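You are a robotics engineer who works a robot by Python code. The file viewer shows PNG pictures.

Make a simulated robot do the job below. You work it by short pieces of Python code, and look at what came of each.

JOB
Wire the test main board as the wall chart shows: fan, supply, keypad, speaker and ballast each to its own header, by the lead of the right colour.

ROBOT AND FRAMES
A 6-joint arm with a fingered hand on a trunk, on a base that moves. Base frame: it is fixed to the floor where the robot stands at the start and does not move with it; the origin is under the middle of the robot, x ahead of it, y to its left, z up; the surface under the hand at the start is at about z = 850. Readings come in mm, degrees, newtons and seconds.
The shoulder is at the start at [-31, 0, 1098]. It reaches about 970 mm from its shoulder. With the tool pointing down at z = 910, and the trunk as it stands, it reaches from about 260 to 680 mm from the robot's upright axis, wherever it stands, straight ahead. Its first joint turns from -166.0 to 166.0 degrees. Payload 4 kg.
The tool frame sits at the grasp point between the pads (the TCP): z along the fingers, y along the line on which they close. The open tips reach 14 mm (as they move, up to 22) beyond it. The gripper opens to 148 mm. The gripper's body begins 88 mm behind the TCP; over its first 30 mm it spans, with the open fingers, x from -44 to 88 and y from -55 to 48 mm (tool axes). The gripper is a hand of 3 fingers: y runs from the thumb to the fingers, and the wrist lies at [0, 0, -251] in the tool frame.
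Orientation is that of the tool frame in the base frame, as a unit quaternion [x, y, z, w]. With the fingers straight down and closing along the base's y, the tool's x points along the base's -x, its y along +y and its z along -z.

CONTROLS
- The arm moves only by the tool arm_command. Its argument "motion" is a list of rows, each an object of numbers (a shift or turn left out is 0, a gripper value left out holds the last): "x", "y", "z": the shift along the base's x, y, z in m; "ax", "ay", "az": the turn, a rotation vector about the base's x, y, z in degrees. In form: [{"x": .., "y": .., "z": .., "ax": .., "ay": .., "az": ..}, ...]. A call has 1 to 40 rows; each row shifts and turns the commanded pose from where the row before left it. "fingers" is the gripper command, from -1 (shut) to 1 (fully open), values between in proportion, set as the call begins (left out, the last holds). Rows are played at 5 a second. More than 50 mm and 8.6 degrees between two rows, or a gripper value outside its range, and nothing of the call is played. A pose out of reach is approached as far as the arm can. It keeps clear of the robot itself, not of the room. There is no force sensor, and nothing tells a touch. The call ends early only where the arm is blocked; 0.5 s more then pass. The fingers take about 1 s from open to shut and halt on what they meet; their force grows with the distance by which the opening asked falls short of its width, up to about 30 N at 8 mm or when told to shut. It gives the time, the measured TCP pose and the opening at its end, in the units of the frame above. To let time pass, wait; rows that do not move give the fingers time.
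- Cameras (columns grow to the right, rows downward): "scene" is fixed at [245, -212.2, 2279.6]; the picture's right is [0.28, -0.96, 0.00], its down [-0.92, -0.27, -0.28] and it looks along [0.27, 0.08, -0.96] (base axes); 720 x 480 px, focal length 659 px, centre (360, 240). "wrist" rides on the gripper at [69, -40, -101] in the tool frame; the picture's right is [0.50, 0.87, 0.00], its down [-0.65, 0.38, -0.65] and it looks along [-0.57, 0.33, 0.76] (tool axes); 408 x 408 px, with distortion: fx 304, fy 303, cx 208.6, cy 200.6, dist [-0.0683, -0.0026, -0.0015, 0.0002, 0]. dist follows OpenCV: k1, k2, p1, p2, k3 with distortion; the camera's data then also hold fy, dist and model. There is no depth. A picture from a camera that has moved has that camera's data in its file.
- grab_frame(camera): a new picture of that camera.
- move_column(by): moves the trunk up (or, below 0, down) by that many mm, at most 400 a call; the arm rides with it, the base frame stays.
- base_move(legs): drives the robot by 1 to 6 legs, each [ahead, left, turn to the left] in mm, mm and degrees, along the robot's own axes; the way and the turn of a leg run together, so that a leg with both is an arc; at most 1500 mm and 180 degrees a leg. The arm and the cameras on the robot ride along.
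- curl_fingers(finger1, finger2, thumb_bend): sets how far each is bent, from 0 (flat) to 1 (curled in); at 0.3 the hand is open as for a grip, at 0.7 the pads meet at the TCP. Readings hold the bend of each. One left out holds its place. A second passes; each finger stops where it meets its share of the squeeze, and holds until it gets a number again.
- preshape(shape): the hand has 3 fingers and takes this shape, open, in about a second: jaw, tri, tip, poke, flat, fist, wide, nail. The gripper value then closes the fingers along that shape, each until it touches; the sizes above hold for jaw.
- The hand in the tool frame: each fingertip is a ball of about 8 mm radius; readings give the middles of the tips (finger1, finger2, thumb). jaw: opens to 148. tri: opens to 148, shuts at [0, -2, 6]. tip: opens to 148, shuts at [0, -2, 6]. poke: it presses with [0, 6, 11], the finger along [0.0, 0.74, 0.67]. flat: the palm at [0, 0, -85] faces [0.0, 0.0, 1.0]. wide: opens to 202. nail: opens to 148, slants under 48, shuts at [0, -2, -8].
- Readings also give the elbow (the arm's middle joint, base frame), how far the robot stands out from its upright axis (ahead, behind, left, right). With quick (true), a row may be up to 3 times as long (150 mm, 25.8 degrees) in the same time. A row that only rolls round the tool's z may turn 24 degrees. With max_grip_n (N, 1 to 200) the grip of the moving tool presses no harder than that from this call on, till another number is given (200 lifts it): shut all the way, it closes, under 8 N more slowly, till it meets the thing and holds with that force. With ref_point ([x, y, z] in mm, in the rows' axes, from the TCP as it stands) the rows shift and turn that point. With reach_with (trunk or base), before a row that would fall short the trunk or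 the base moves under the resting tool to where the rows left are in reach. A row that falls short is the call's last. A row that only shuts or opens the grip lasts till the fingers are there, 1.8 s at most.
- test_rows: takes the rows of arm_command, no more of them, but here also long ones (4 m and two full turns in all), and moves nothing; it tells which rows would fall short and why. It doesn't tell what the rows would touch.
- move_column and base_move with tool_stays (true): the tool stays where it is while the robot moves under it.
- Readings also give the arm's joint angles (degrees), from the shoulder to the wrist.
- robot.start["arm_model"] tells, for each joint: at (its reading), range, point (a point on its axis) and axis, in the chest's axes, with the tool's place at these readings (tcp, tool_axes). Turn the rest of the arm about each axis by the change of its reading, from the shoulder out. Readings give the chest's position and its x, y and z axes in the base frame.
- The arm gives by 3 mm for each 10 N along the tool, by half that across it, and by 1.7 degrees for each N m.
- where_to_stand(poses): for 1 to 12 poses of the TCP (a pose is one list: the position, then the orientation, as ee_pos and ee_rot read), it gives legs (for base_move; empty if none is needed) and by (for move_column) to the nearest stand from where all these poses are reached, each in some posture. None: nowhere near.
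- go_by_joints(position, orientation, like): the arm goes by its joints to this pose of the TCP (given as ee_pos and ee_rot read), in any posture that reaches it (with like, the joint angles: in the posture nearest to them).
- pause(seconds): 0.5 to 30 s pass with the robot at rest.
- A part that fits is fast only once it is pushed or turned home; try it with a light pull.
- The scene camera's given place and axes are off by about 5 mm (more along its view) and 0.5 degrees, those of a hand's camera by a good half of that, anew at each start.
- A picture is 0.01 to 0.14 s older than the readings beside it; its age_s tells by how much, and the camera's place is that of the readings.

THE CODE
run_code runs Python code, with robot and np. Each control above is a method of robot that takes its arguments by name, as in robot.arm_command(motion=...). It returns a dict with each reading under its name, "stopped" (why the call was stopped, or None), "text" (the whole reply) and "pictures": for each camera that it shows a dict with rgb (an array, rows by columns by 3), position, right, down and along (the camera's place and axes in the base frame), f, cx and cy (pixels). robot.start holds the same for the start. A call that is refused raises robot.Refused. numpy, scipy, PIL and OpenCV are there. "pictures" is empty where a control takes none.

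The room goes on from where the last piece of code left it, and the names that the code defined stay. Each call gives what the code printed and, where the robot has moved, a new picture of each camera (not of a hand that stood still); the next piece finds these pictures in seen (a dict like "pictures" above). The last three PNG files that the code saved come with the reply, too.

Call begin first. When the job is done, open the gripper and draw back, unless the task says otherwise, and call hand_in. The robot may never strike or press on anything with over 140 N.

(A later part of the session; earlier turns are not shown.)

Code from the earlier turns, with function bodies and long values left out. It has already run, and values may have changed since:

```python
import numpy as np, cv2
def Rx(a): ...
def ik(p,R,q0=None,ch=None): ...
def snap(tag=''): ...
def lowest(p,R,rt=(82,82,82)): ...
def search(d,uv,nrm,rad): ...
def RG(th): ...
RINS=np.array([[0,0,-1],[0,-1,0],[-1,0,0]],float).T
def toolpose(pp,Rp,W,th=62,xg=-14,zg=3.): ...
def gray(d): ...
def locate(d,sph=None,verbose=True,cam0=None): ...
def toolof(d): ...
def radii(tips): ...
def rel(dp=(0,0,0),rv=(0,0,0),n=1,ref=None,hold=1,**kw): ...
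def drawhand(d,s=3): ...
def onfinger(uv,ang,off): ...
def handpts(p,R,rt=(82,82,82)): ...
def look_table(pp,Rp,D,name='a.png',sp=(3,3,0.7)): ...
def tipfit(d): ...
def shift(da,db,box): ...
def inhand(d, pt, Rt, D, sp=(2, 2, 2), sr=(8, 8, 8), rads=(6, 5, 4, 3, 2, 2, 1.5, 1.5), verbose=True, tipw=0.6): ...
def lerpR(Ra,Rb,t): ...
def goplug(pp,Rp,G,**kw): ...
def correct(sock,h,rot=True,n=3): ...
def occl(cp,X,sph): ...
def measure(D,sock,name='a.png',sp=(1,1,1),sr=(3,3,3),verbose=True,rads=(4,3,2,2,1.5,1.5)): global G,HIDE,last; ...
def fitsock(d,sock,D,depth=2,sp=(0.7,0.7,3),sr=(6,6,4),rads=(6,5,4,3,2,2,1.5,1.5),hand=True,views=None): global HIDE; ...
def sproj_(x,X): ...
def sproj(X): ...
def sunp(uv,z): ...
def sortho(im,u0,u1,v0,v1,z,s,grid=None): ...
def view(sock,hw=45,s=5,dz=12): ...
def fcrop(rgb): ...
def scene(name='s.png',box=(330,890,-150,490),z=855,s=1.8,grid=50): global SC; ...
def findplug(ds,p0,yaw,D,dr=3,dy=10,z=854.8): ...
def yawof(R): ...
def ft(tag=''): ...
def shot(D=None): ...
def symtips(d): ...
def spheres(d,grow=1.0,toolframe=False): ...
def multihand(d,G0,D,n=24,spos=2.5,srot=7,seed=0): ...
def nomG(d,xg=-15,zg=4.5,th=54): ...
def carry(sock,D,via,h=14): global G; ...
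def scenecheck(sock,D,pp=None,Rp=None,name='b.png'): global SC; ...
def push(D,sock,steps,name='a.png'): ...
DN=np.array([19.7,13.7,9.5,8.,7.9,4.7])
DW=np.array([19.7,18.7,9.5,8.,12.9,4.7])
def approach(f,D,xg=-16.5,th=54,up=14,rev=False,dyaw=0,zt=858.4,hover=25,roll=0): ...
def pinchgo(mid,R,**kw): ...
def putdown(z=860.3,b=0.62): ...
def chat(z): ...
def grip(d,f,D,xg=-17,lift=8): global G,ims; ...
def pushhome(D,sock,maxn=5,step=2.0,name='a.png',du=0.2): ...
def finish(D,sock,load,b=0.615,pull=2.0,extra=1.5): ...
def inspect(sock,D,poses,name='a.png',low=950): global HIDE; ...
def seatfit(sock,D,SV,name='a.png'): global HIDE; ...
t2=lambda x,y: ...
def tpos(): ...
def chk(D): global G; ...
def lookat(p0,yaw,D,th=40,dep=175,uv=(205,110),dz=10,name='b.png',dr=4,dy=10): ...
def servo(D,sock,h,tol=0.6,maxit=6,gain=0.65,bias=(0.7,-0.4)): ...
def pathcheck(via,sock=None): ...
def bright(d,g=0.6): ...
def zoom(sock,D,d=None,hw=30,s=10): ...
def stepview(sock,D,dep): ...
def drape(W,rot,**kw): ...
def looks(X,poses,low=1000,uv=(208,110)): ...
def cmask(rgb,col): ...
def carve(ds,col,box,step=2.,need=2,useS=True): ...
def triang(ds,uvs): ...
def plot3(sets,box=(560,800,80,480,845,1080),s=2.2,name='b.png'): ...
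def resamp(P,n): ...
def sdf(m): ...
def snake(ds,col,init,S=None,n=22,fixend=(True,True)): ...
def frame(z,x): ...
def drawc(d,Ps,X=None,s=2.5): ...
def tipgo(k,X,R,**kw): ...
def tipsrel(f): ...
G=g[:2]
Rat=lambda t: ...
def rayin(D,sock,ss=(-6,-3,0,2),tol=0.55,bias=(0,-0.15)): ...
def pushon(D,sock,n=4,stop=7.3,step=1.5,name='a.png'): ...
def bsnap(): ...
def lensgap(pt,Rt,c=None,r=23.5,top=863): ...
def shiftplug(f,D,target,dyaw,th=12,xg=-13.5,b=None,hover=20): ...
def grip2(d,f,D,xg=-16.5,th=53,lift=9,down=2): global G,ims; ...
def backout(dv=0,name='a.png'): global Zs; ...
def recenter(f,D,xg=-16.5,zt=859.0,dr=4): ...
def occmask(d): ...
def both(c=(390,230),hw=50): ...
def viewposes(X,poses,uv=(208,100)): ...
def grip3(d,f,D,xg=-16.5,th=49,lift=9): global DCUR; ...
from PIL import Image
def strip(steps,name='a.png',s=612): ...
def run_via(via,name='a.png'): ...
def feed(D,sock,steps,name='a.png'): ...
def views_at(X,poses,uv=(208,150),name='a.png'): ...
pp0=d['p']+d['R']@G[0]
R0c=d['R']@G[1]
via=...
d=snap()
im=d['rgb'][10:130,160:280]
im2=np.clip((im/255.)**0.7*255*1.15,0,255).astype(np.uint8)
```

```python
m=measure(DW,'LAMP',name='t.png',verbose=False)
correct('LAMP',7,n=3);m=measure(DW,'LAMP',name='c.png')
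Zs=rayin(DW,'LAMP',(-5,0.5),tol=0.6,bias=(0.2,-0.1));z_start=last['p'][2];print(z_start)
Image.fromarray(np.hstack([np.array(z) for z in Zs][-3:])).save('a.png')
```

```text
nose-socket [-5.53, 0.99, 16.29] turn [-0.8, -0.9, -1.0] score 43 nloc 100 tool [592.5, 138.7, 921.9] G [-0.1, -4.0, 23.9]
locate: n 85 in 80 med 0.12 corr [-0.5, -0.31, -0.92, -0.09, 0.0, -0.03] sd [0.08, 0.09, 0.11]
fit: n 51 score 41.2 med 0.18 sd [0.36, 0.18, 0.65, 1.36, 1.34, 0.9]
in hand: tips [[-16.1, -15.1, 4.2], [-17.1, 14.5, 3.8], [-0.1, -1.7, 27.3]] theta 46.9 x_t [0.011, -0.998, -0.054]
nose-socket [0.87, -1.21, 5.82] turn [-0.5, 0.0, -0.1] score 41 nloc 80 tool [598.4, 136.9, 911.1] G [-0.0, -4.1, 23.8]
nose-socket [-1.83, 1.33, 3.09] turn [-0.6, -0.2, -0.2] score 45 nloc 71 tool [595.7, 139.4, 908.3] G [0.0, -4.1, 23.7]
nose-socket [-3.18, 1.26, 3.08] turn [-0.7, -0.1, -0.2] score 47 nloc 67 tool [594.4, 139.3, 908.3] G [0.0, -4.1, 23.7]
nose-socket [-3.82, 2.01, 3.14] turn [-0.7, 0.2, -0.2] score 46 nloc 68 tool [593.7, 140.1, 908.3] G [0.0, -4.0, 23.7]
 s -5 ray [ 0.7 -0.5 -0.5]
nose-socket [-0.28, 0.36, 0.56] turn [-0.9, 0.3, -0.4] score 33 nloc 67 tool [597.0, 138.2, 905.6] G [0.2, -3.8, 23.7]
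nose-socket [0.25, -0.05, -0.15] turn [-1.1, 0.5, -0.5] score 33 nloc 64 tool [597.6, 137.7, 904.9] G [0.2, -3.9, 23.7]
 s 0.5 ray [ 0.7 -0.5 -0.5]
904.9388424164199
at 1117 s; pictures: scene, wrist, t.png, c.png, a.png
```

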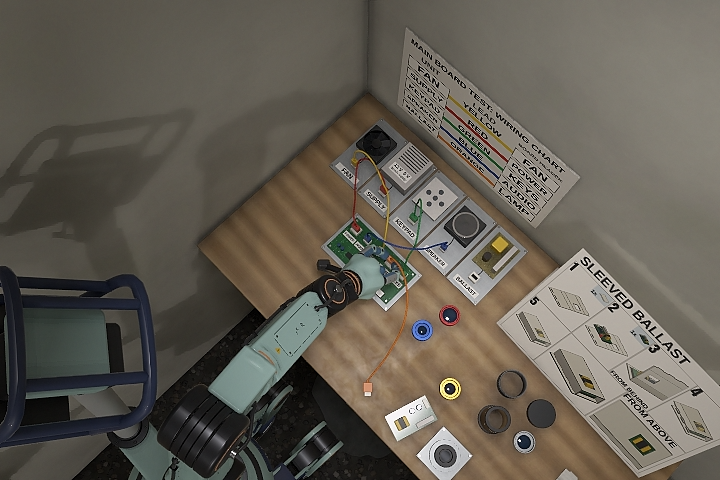

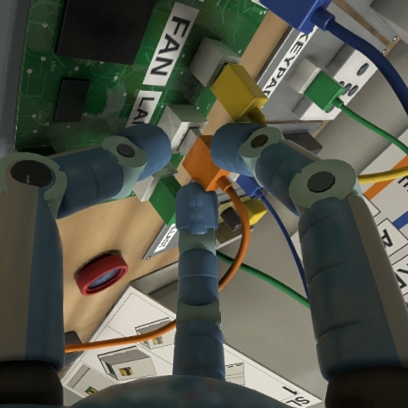

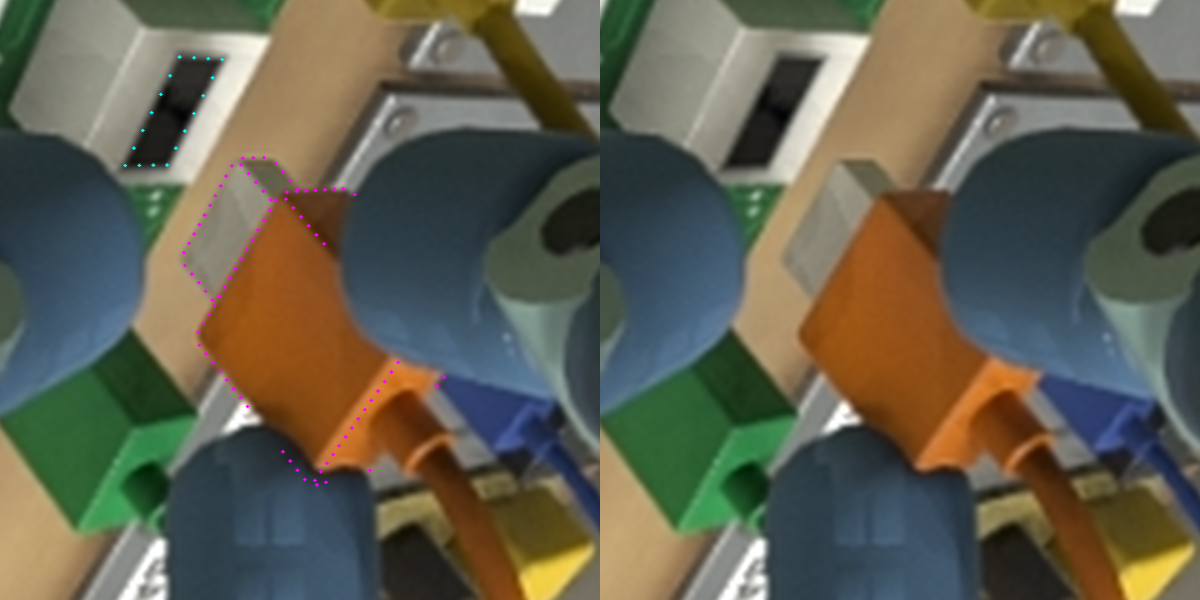

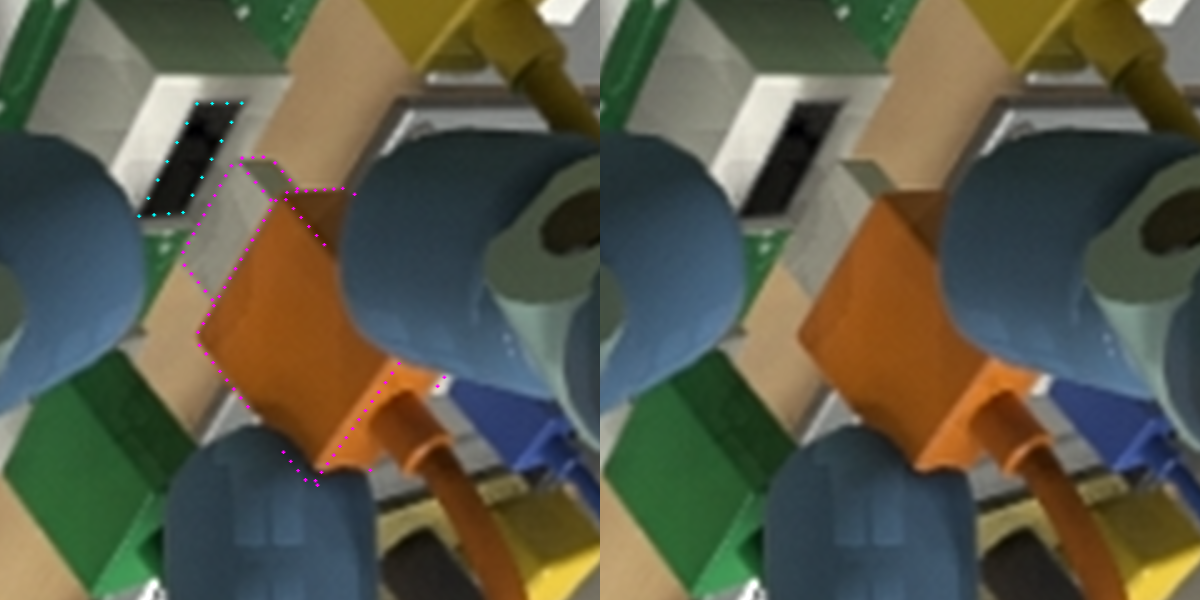

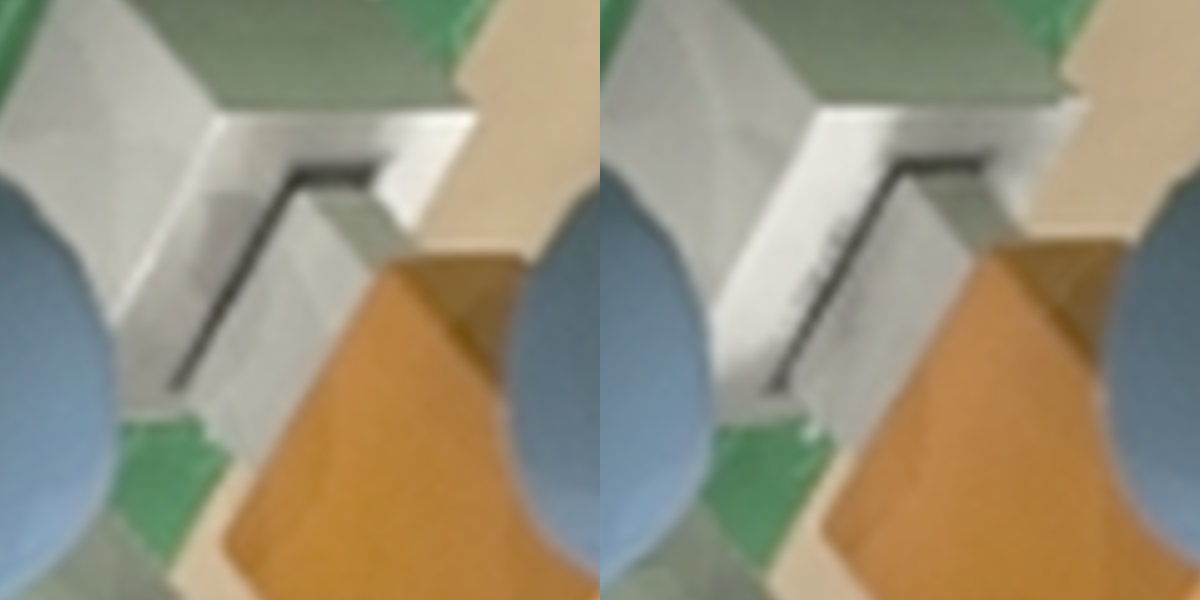

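```python
feed(DW,'LAMP',[[0.9,-0.4,-1],[0.3,0,-1.5],[0.3,0,-1.5]])
```

```text
nose-socket [1.54, -0.81, -1.19] turn [-0.9, 1.8, -0.4] score 36 nloc 66 tool [599.0, 137.3, 904.0] G [-0.0, -4.2, 23.6]
nose-socket [1.52, -0.62, -1.6] turn [-0.1, 1.7, -0.8] score 36 nloc 69 tool [599.0, 137.8, 903.2] G [-0.2, -3.9, 23.3]
nose-socket [1.35, -0.49, -1.59] turn [0.9, 1.8, -0.4] score 35 nloc 65 tool [598.9, 138.2, 902.8] G [-0.3, -3.8, 22.9]
at 1119 s; pictures: scene, wrist, t.png, a.png
```

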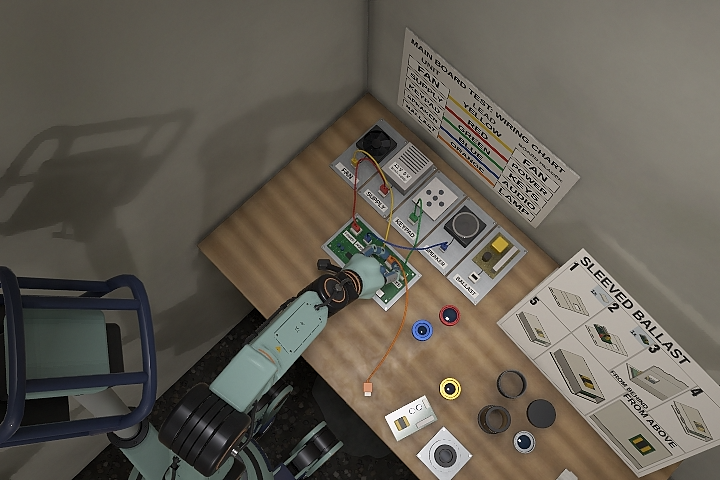

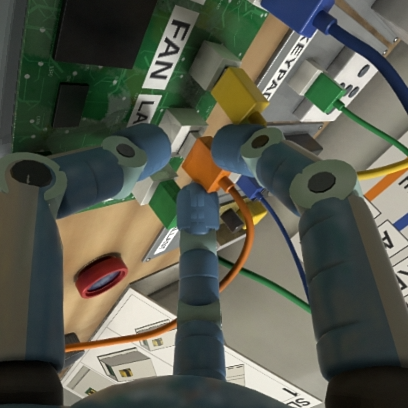

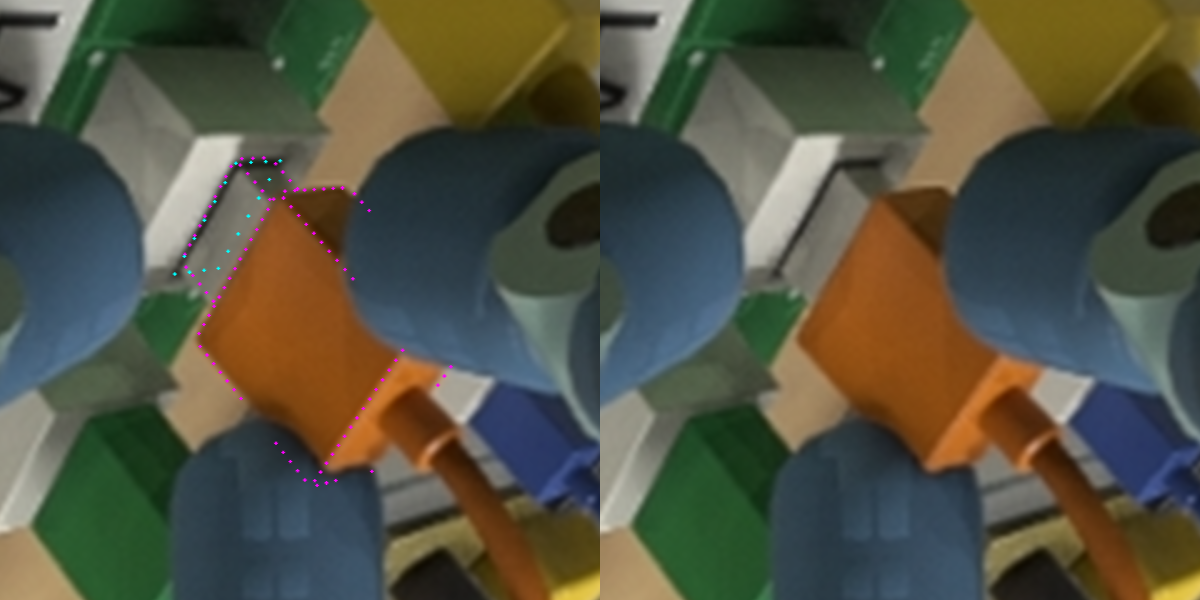

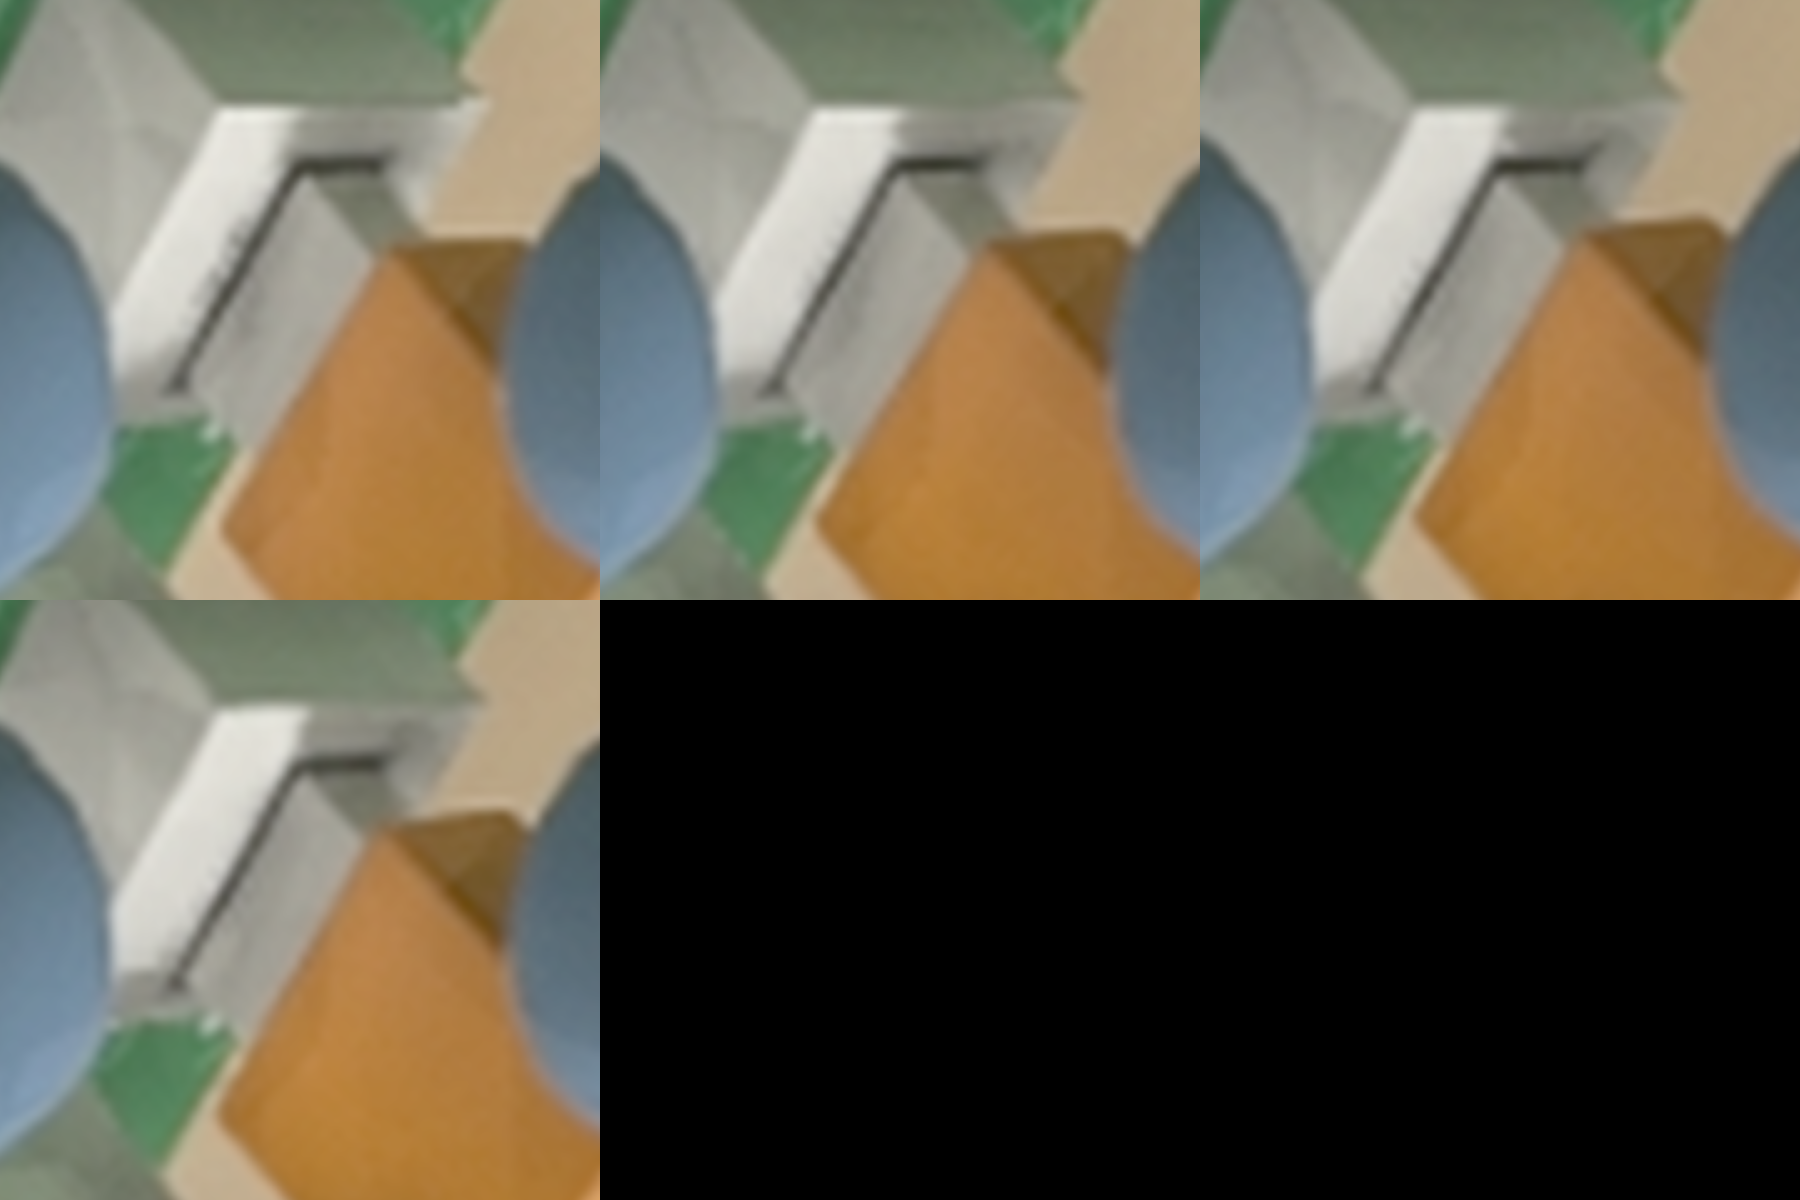

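```python
tot=4+pushon(DW,'LAMP',3,stop=5.5);print(tot,z_start-last['p'][2])
d=snap(); locate(d,spheres(d),verbose=False); r=fitsock(d,'FAN',DN,depth=7,hand=False)
```

```text
nose-socket [1.65, -0.58, -2.19] turn [0.6, 0.6, -0.7] score 35 nloc 66 tool [599.3, 138.0, 902.0] G [-0.3, -3.6, 22.8]
    tips [[15.5, 5.7, 8.5], [-15.4, 6.1, 8.8]] sep 30.9 [0.65, 0.65, 0.62] z 902.1
nose-socket [1.8, -0.68, -3.32] turn [0.0, -0.4, -0.8] score 35 nloc 65 tool [599.3, 137.9, 900.3] G [-0.4, -3.0, 22.6]
    tips [[14.7, 6.7, 8.3], [-15.4, 6.1, 8.8]] sep 30.1 [0.65, 0.64, 0.62] z 900.1
nose-socket [1.91, -0.61, -3.63] turn [-0.3, -1.1, -1.4] score 32 nloc 64 tool [599.4, 137.9, 899.7] G [-0.4, -2.8, 22.5]
    tips [[14.3, 5.4, 7.1], [-15.2, 7.3, 8.9]] sep 29.6 [0.65, 0.64, 0.62] z 900.3
8.5 5.245500293133318
fit: n 57 score 41.7 med 0.26 sd [0.39, 0.18, 0.37, 0.75, 1.39, 1.5]
FAN nose-socket [0.22, -0.06, -6.59] lean [6.5, 2.1, -1.9] tips [[-21.9, 18.6, 2.3], [-25.4, 47.9, 0.3], [-4.1, 34.4, 24.7]]
at 1121 s; pictures: scene, wrist, a.png
```

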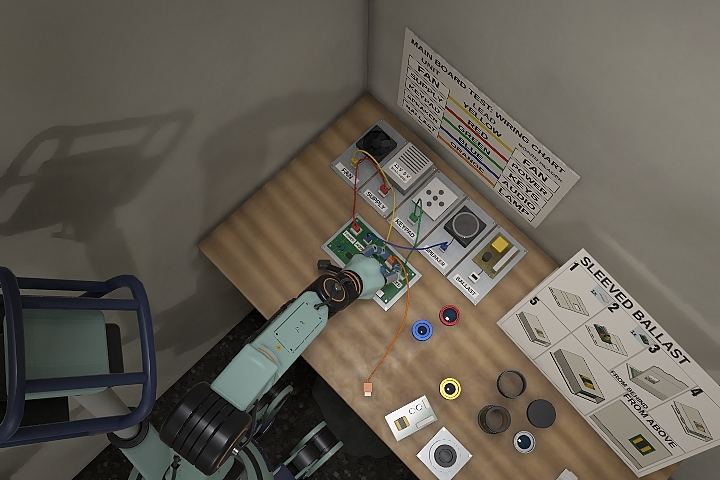

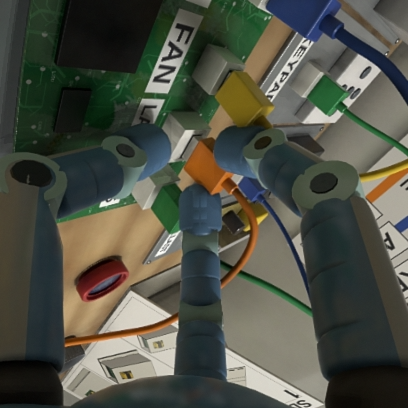

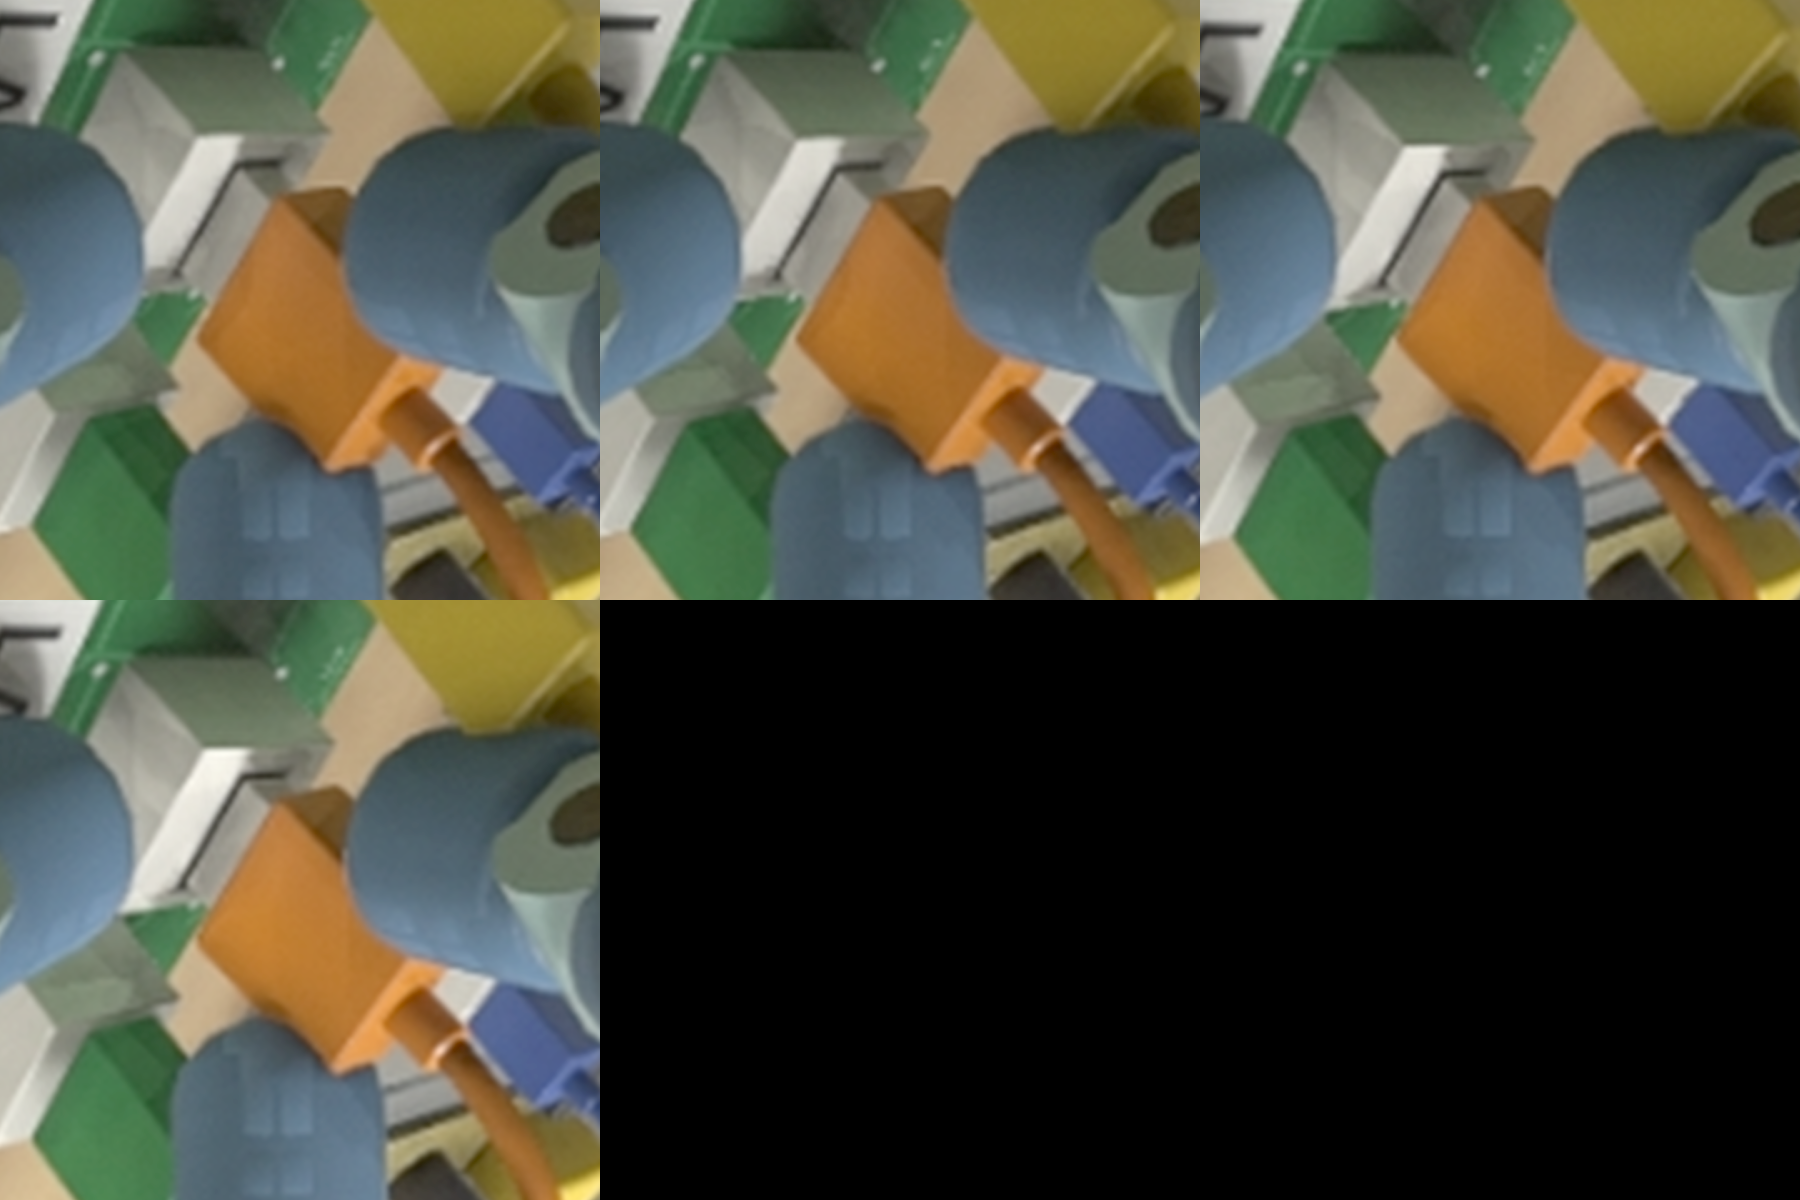

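```python
for i in range(2):
    tot+=pushon(DW,'LAMP',1,stop=9,name='a.png' if i else 'c.png');print(tot,z_start-last['p'][2])
    d=snap(); locate(d,spheres(d),verbose=False); r=fitsock(d,'FAN',DN,depth=7,hand=False); r=fitsock(d,'KEYS',DN,depth=8,hand=False); r=fitsock(d,'LAMP',DW,depth=4,hand=False)
```

```text
nose-socket [1.78, -0.75, -4.39] turn [-0.5, -0.8, -1.3] score 32 nloc 62 tool [598.9, 137.5, 898.3] G [-0.1, -2.1, 22.3]
    tips [[15.4, 5.6, 7.9], [-15.2, 7.3, 8.9]] sep 30.7 [0.65, 0.64, 0.62] z 897.9
10.0 6.591225155163329
fit: n 54 score 39.4 med 0.25 sd [0.39, 0.18, 0.36, 0.74, 1.49, 1.61]
FAN nose-socket [0.2, -0.1, -6.61] lean [6.3, 2.5, -2.1] tips [[-20.0, 18.2, 2.1], [-23.9, 48.6, 0.7], [-2.4, 35.0, 25.0]]
fit: n 25 score 15.8 med 0.28 sd [0.41, 0.46, 0.56, 2.57, 2.09, 2.56]
KEYS nose-socket [-0.24, -0.21, -7.36] lean [0.6, -3.0, -0.7] tips [[-18.2, -51.5, 0.6], [-18.9, -20.8, -0.2], [-1.3, -37.0, 25.5]]
fit: n 38 score 32.0 med 0.1 sd [0.36, 0.3, 0.35, 1.08, 1.95, 1.23]
LAMP nose-socket [0.09, 0.03, -4.06] lean [1.9, 5.7, 2.2] tips [[-14.6, -15.7, 3.4], [-16.1, 14.9, 4.3], [5.5, -2.0, 26.2]]
nose-socket [1.85, -0.62, -6.32] turn [-1.1, -0.6, -0.9] score 30 nloc 63 tool [599.1, 137.5, 896.5] G [-0.2, -2.3, 22.2]
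    tips [[14.3, 6.1, 7.8], [-15.2, 7.3, 8.9]] sep 29.5 [0.65, 0.64, 0.62] z 897.4
11.5 8.411211768313592
fit: n 51 score 39.0 med 0.2 sd [0.38, 0.17, 0.34, 0.75, 1.77, 1.43]
FAN nose-socket [0.17, 0.01, -6.66] lean [6.2, 3.6, -2.0] tips [[-18.8, 19.5, 2.1], [-22.0, 48.9, 1.1], [-0.2, 35.2, 24.9]]
fit: n 23 score 13.3 med 0.36 sd [0.48, 0.54, 0.77, 3.25, 2.76, 2.68]
KEYS nose-socket [-0.25, -0.22, -7.49] lean [0.6, -2.7, -1.4] tips [[-16.9, -50.4, 0.9], [-17.2, -20.9, 0.0], [0.4, -36.7, 25.9]]
fit: n 34 score 27.7 med 0.11 sd [0.39, 0.34, 0.42, 1.24, 2.45, 1.28]
LAMP nose-socket [0.07, 0.06, -5.85] lean [1.9, 5.1, 1.6] tips [[-15.1, -14.6, 2.9], [-16.1, 14.9, 3.6], [5.2, -1.8, 26.0]]
at 1123 s; pictures: scene, wrist, c.png, a.png
```

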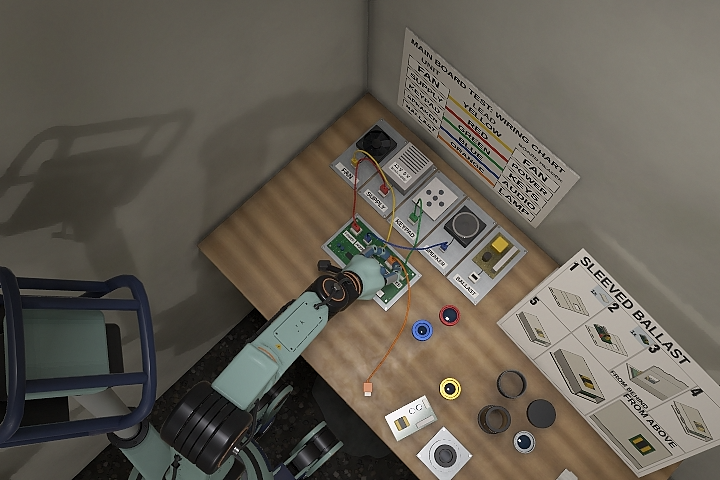

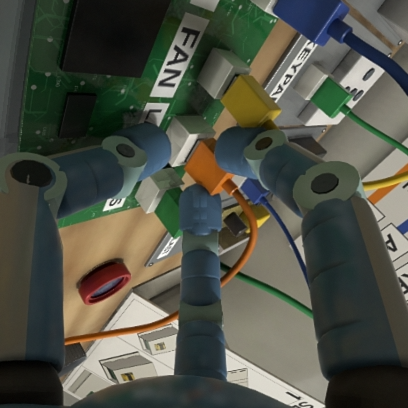

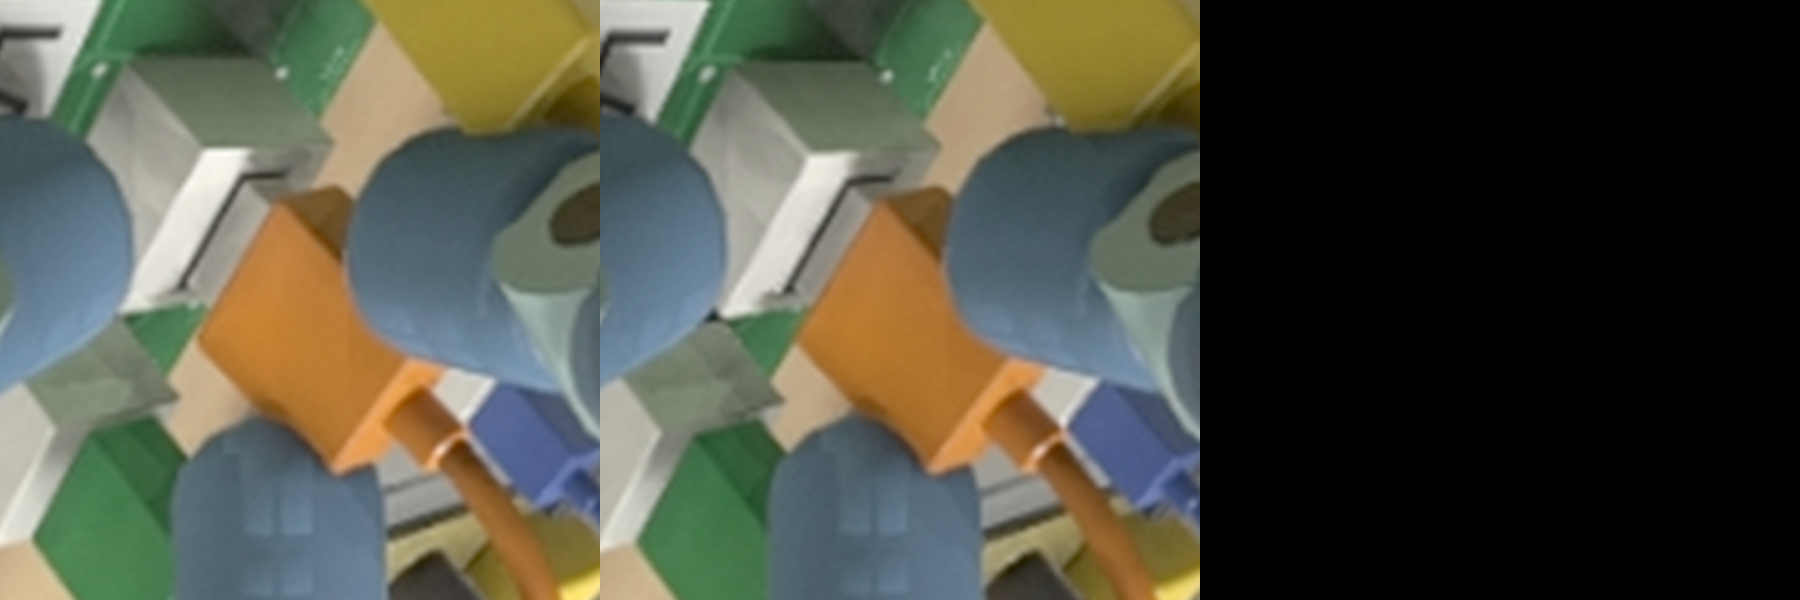

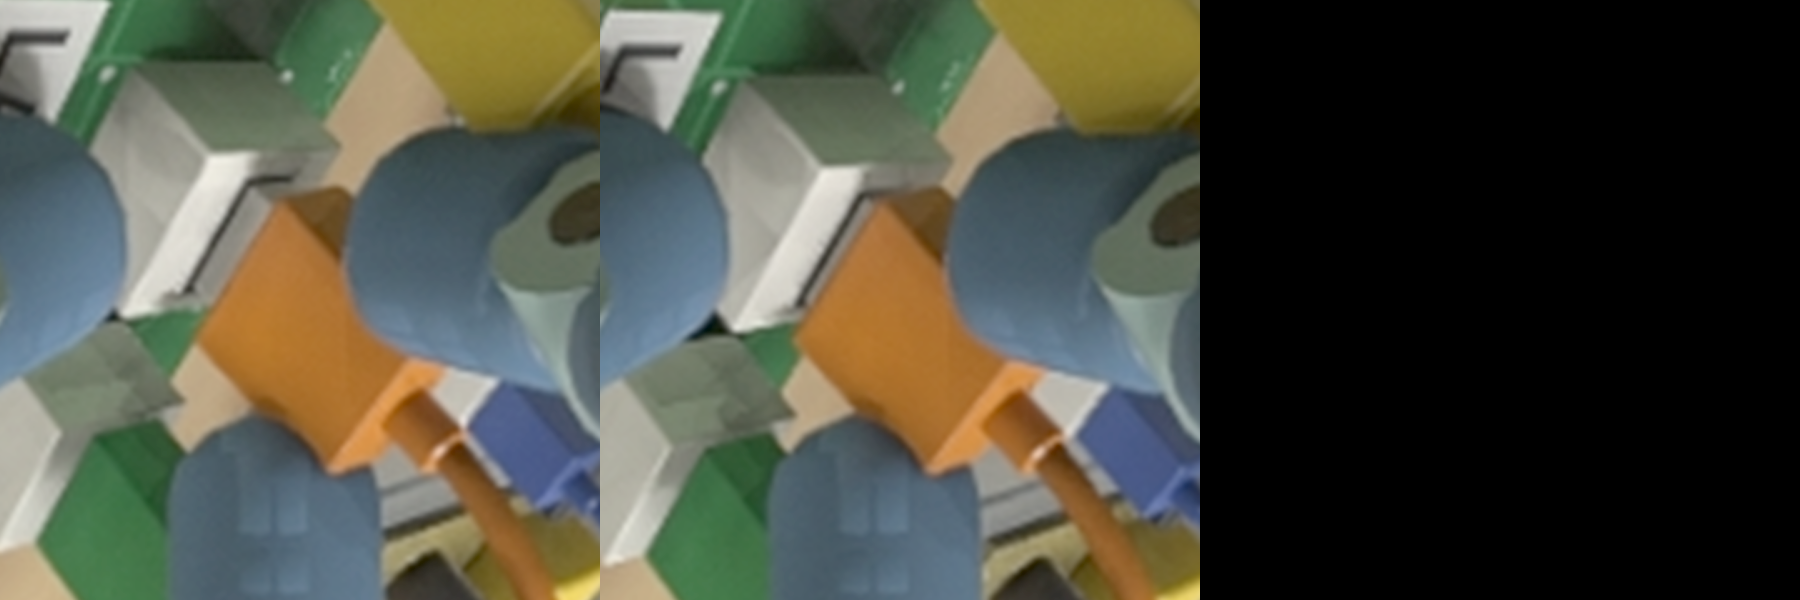

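```python
rel([-0.8,0,0])
for i in range(2):
    tot+=pushon(DW,'LAMP',1,stop=13,name='a.png' if i else 'c.png');print(tot,z_start-last['p'][2])
    d=snap(); locate(d,spheres(d),verbose=False); r=fitsock(d,'FAN',DN,depth=7,hand=False); r=fitsock(d,'KEYS',DN,depth=8,hand=False); r=fitsock(d,'LAMP',DW,depth=7,hand=False)
```

```text
nose-socket [1.73, -0.78, -7.07] turn [-1.2, -2.3, -1.1] score 14 nloc 65 tool [598.9, 137.2, 895.4] G [-0.0, -1.9, 22.1]
    tips [[14.3, 6.7, 7.7], [-15.2, 7.3, 8.9]] sep 29.5 [0.65, 0.64, 0.62] z 894.9
13.0 9.584949501716437
fit: n 53 score 39.9 med 0.25 sd [0.38, 0.17, 0.34, 0.73, 1.88, 1.27]
FAN nose-socket [0.13, -0.1, -6.78] lean [4.9, 4.7, -2.3] tips [[-17.8, 20.4, 2.2], [-19.9, 49.8, 1.3], [2.2, 35.9, 24.8]]
fit: n 22 score 14.1 med 0.32 sd [0.45, 0.51, 0.58, 3.03, 2.41, 3.53]
KEYS nose-socket [-0.24, -0.21, -7.3] lean [0.3, -3.3, -1.2] tips [[-16.3, -50.0, 0.4], [-16.0, -20.5, -0.1], [1.4, -36.4, 25.9]]
fit: n 34 score 22.7 med 0.28 sd [0.38, 0.32, 0.3, 1.72, 1.84, 1.3]
LAMP nose-socket [-0.12, -0.19, -6.71] lean [-3.8, 1.5, 3.7] tips [[-16.8, -12.2, 0.6], [-14.4, 17.1, 2.7], [3.8, -2.2, 25.6]]
nose-socket [1.31, -0.56, -8.31] turn [-0.7, -3.4, -1.7] score 13 nloc 63 tool [598.5, 137.5, 893.8] G [0.0, -1.6, 22.0]
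    tips [[14.3, 6.7, 7.7], [-15.0, 7.8, 9.1]] sep 29.4 [0.64, 0.64, 0.62] z 893.5
14.5 11.137509293694961
fit: n 46 score 39.4 med 0.13 sd [0.38, 0.17, 0.34, 0.74, 2.02, 1.12]
FAN nose-socket [0.04, -0.1, -6.95] lean [-0.2, 5.4, -3.4] tips [[-14.5, 22.3, 2.2], [-14.3, 51.6, 0.1], [7.0, 36.6, 24.2]]
fit: n 22 score 14.7 med 0.39 sd [0.48, 0.55, 0.6, 3.32, 2.74, 3.41]
KEYS nose-socket [-0.26, -0.22, -7.48] lean [0.7, -3.4, -1.6] tips [[-14.7, -50.4, 1.2], [-14.8, -21.0, 0.0], [2.9, -36.5, 26.6]]
fit: n 19 score 16.0 med 0.18 sd [0.37, 0.31, 0.33, 1.7, 1.45, 1.46]
LAMP nose-socket [0.06, 0.06, -7.97] lean [0.0, 4.3, 2.2] tips [[-15.5, -13.9, 2.7], [-15.3, 15.5, 3.5], [5.5, -1.8, 26.4]]
at 1126 s; pictures: scene, wrist, c.png, a.png
```

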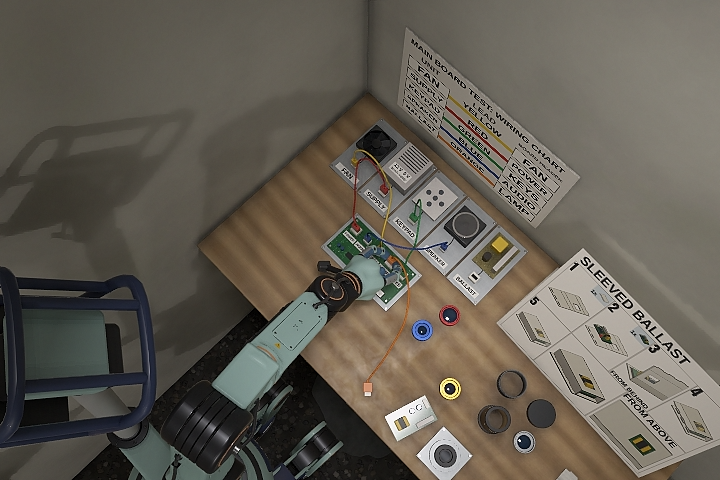

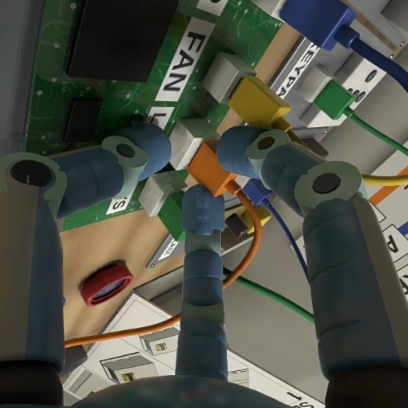

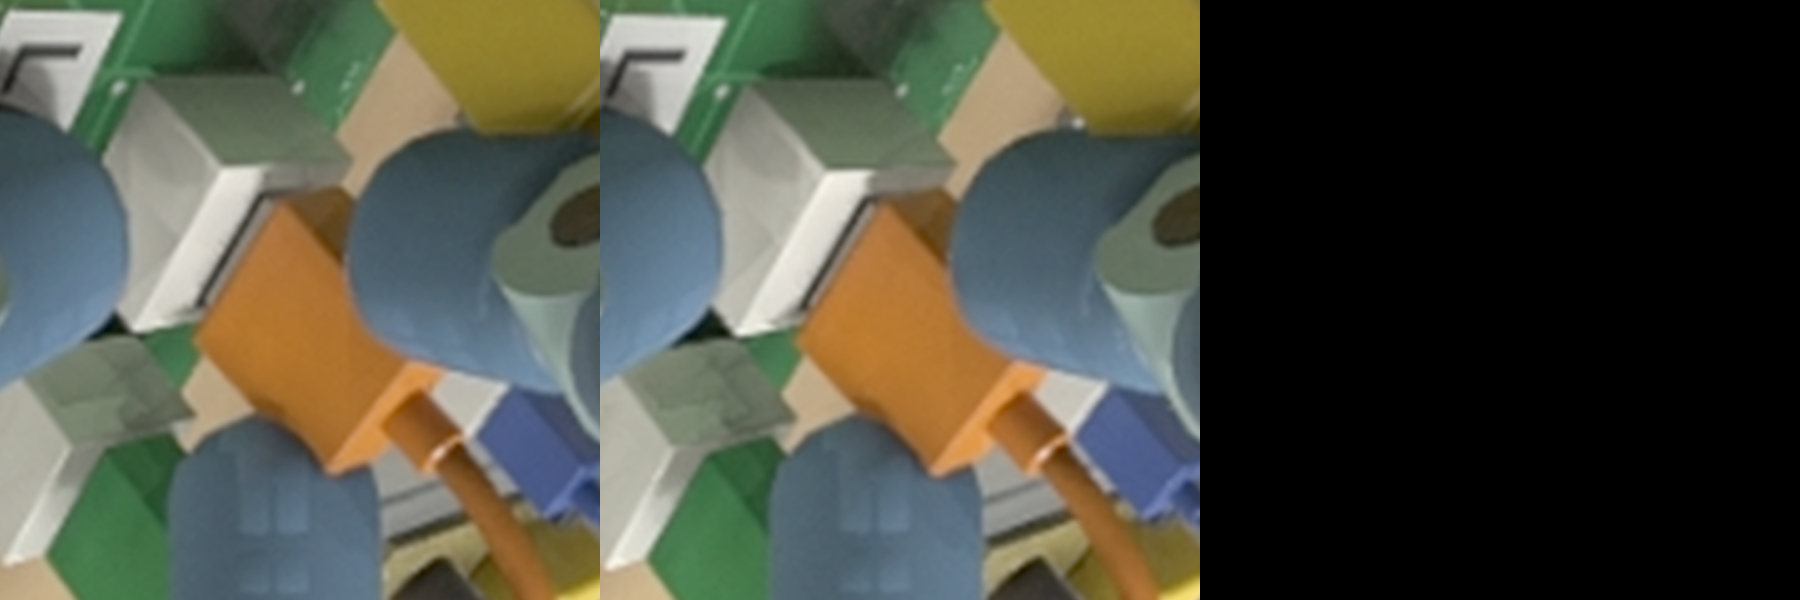

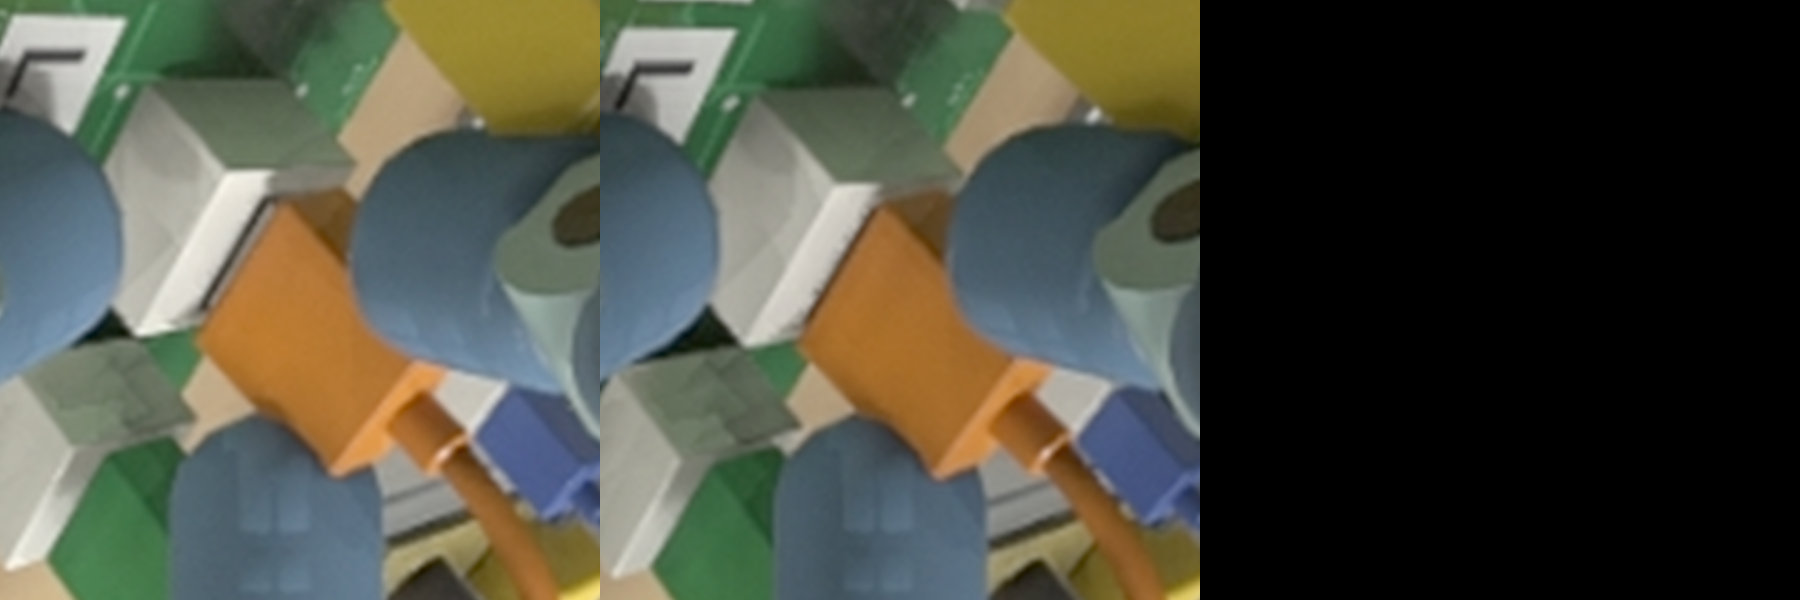

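```python
finish(DW,'LAMP',3.4,b=0.637,pull=1.5,extra=1.2)
d=snap(); locate(d,spheres(d),verbose=False); r=fitsock(d,'FAN',DN,depth=7,hand=False); r=fitsock(d,'KEYS',DN,depth=8,hand=False)
```

```text
nose-socket [0.93, -0.46, -8.33] turn [-0.5, -3.9, -1.9] score 12 nloc 65 tool [598.2, 137.7, 893.5] G [0.1, -1.3, 21.8]
nose-socket [1.28, -0.82, -6.97] turn [-0.0, -4.4, -1.8] score 10 nloc 65 tool [599.2, 137.6, 894.8] G [-0.2, -1.5, 21.4]
open tips [[15.5, 4.3, 10.2], [-16.7, 7.8, 9.3]] sep 32.4 [0.64, 0.63, 0.62] z 894.0
tool [599.6, 138.6, 894.4] tips [[15.5, 4.3, 10.2], [-16.7, 7.8, 9.3]] [0.64, 0.63, 0.62]
fit: n 38 score 30.2 med 0.22 sd [0.33, 0.29, 0.27, 0.91, 1.1, 1.14]
LAMP nose-socket [0.01, -0.02, -7.67] lean [-1.8, 2.3, 2.6] tips [[-12.8, -15.4, 0.4], [-15.0, 16.8, 1.7], [4.1, -2.9, 25.3]]
fit: n 40 score 30.6 med 0.23 sd [0.39, 0.19, 0.36, 0.89, 1.72, 1.3]
FAN nose-socket [0.1, -0.08, -7.28] lean [-5.3, 6.4, 0.5] tips [[-9.6, 21.8, 2.3], [-9.9, 54.2, 2.5], [9.8, 34.2, 25.5]]
fit: n 24 score 17.6 med 0.21 sd [0.4, 0.46, 0.49, 2.54, 2.02, 2.45]
KEYS nose-socket [-0.29, -0.24, -7.26] lean [2.4, -3.3, -1.7] tips [[-9.4, -53.0, 0.2], [-13.9, -20.9, -1.3], [4.0, -37.5, 25.6]]
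at 1131 s; pictures: scene, wrist, a.png
```

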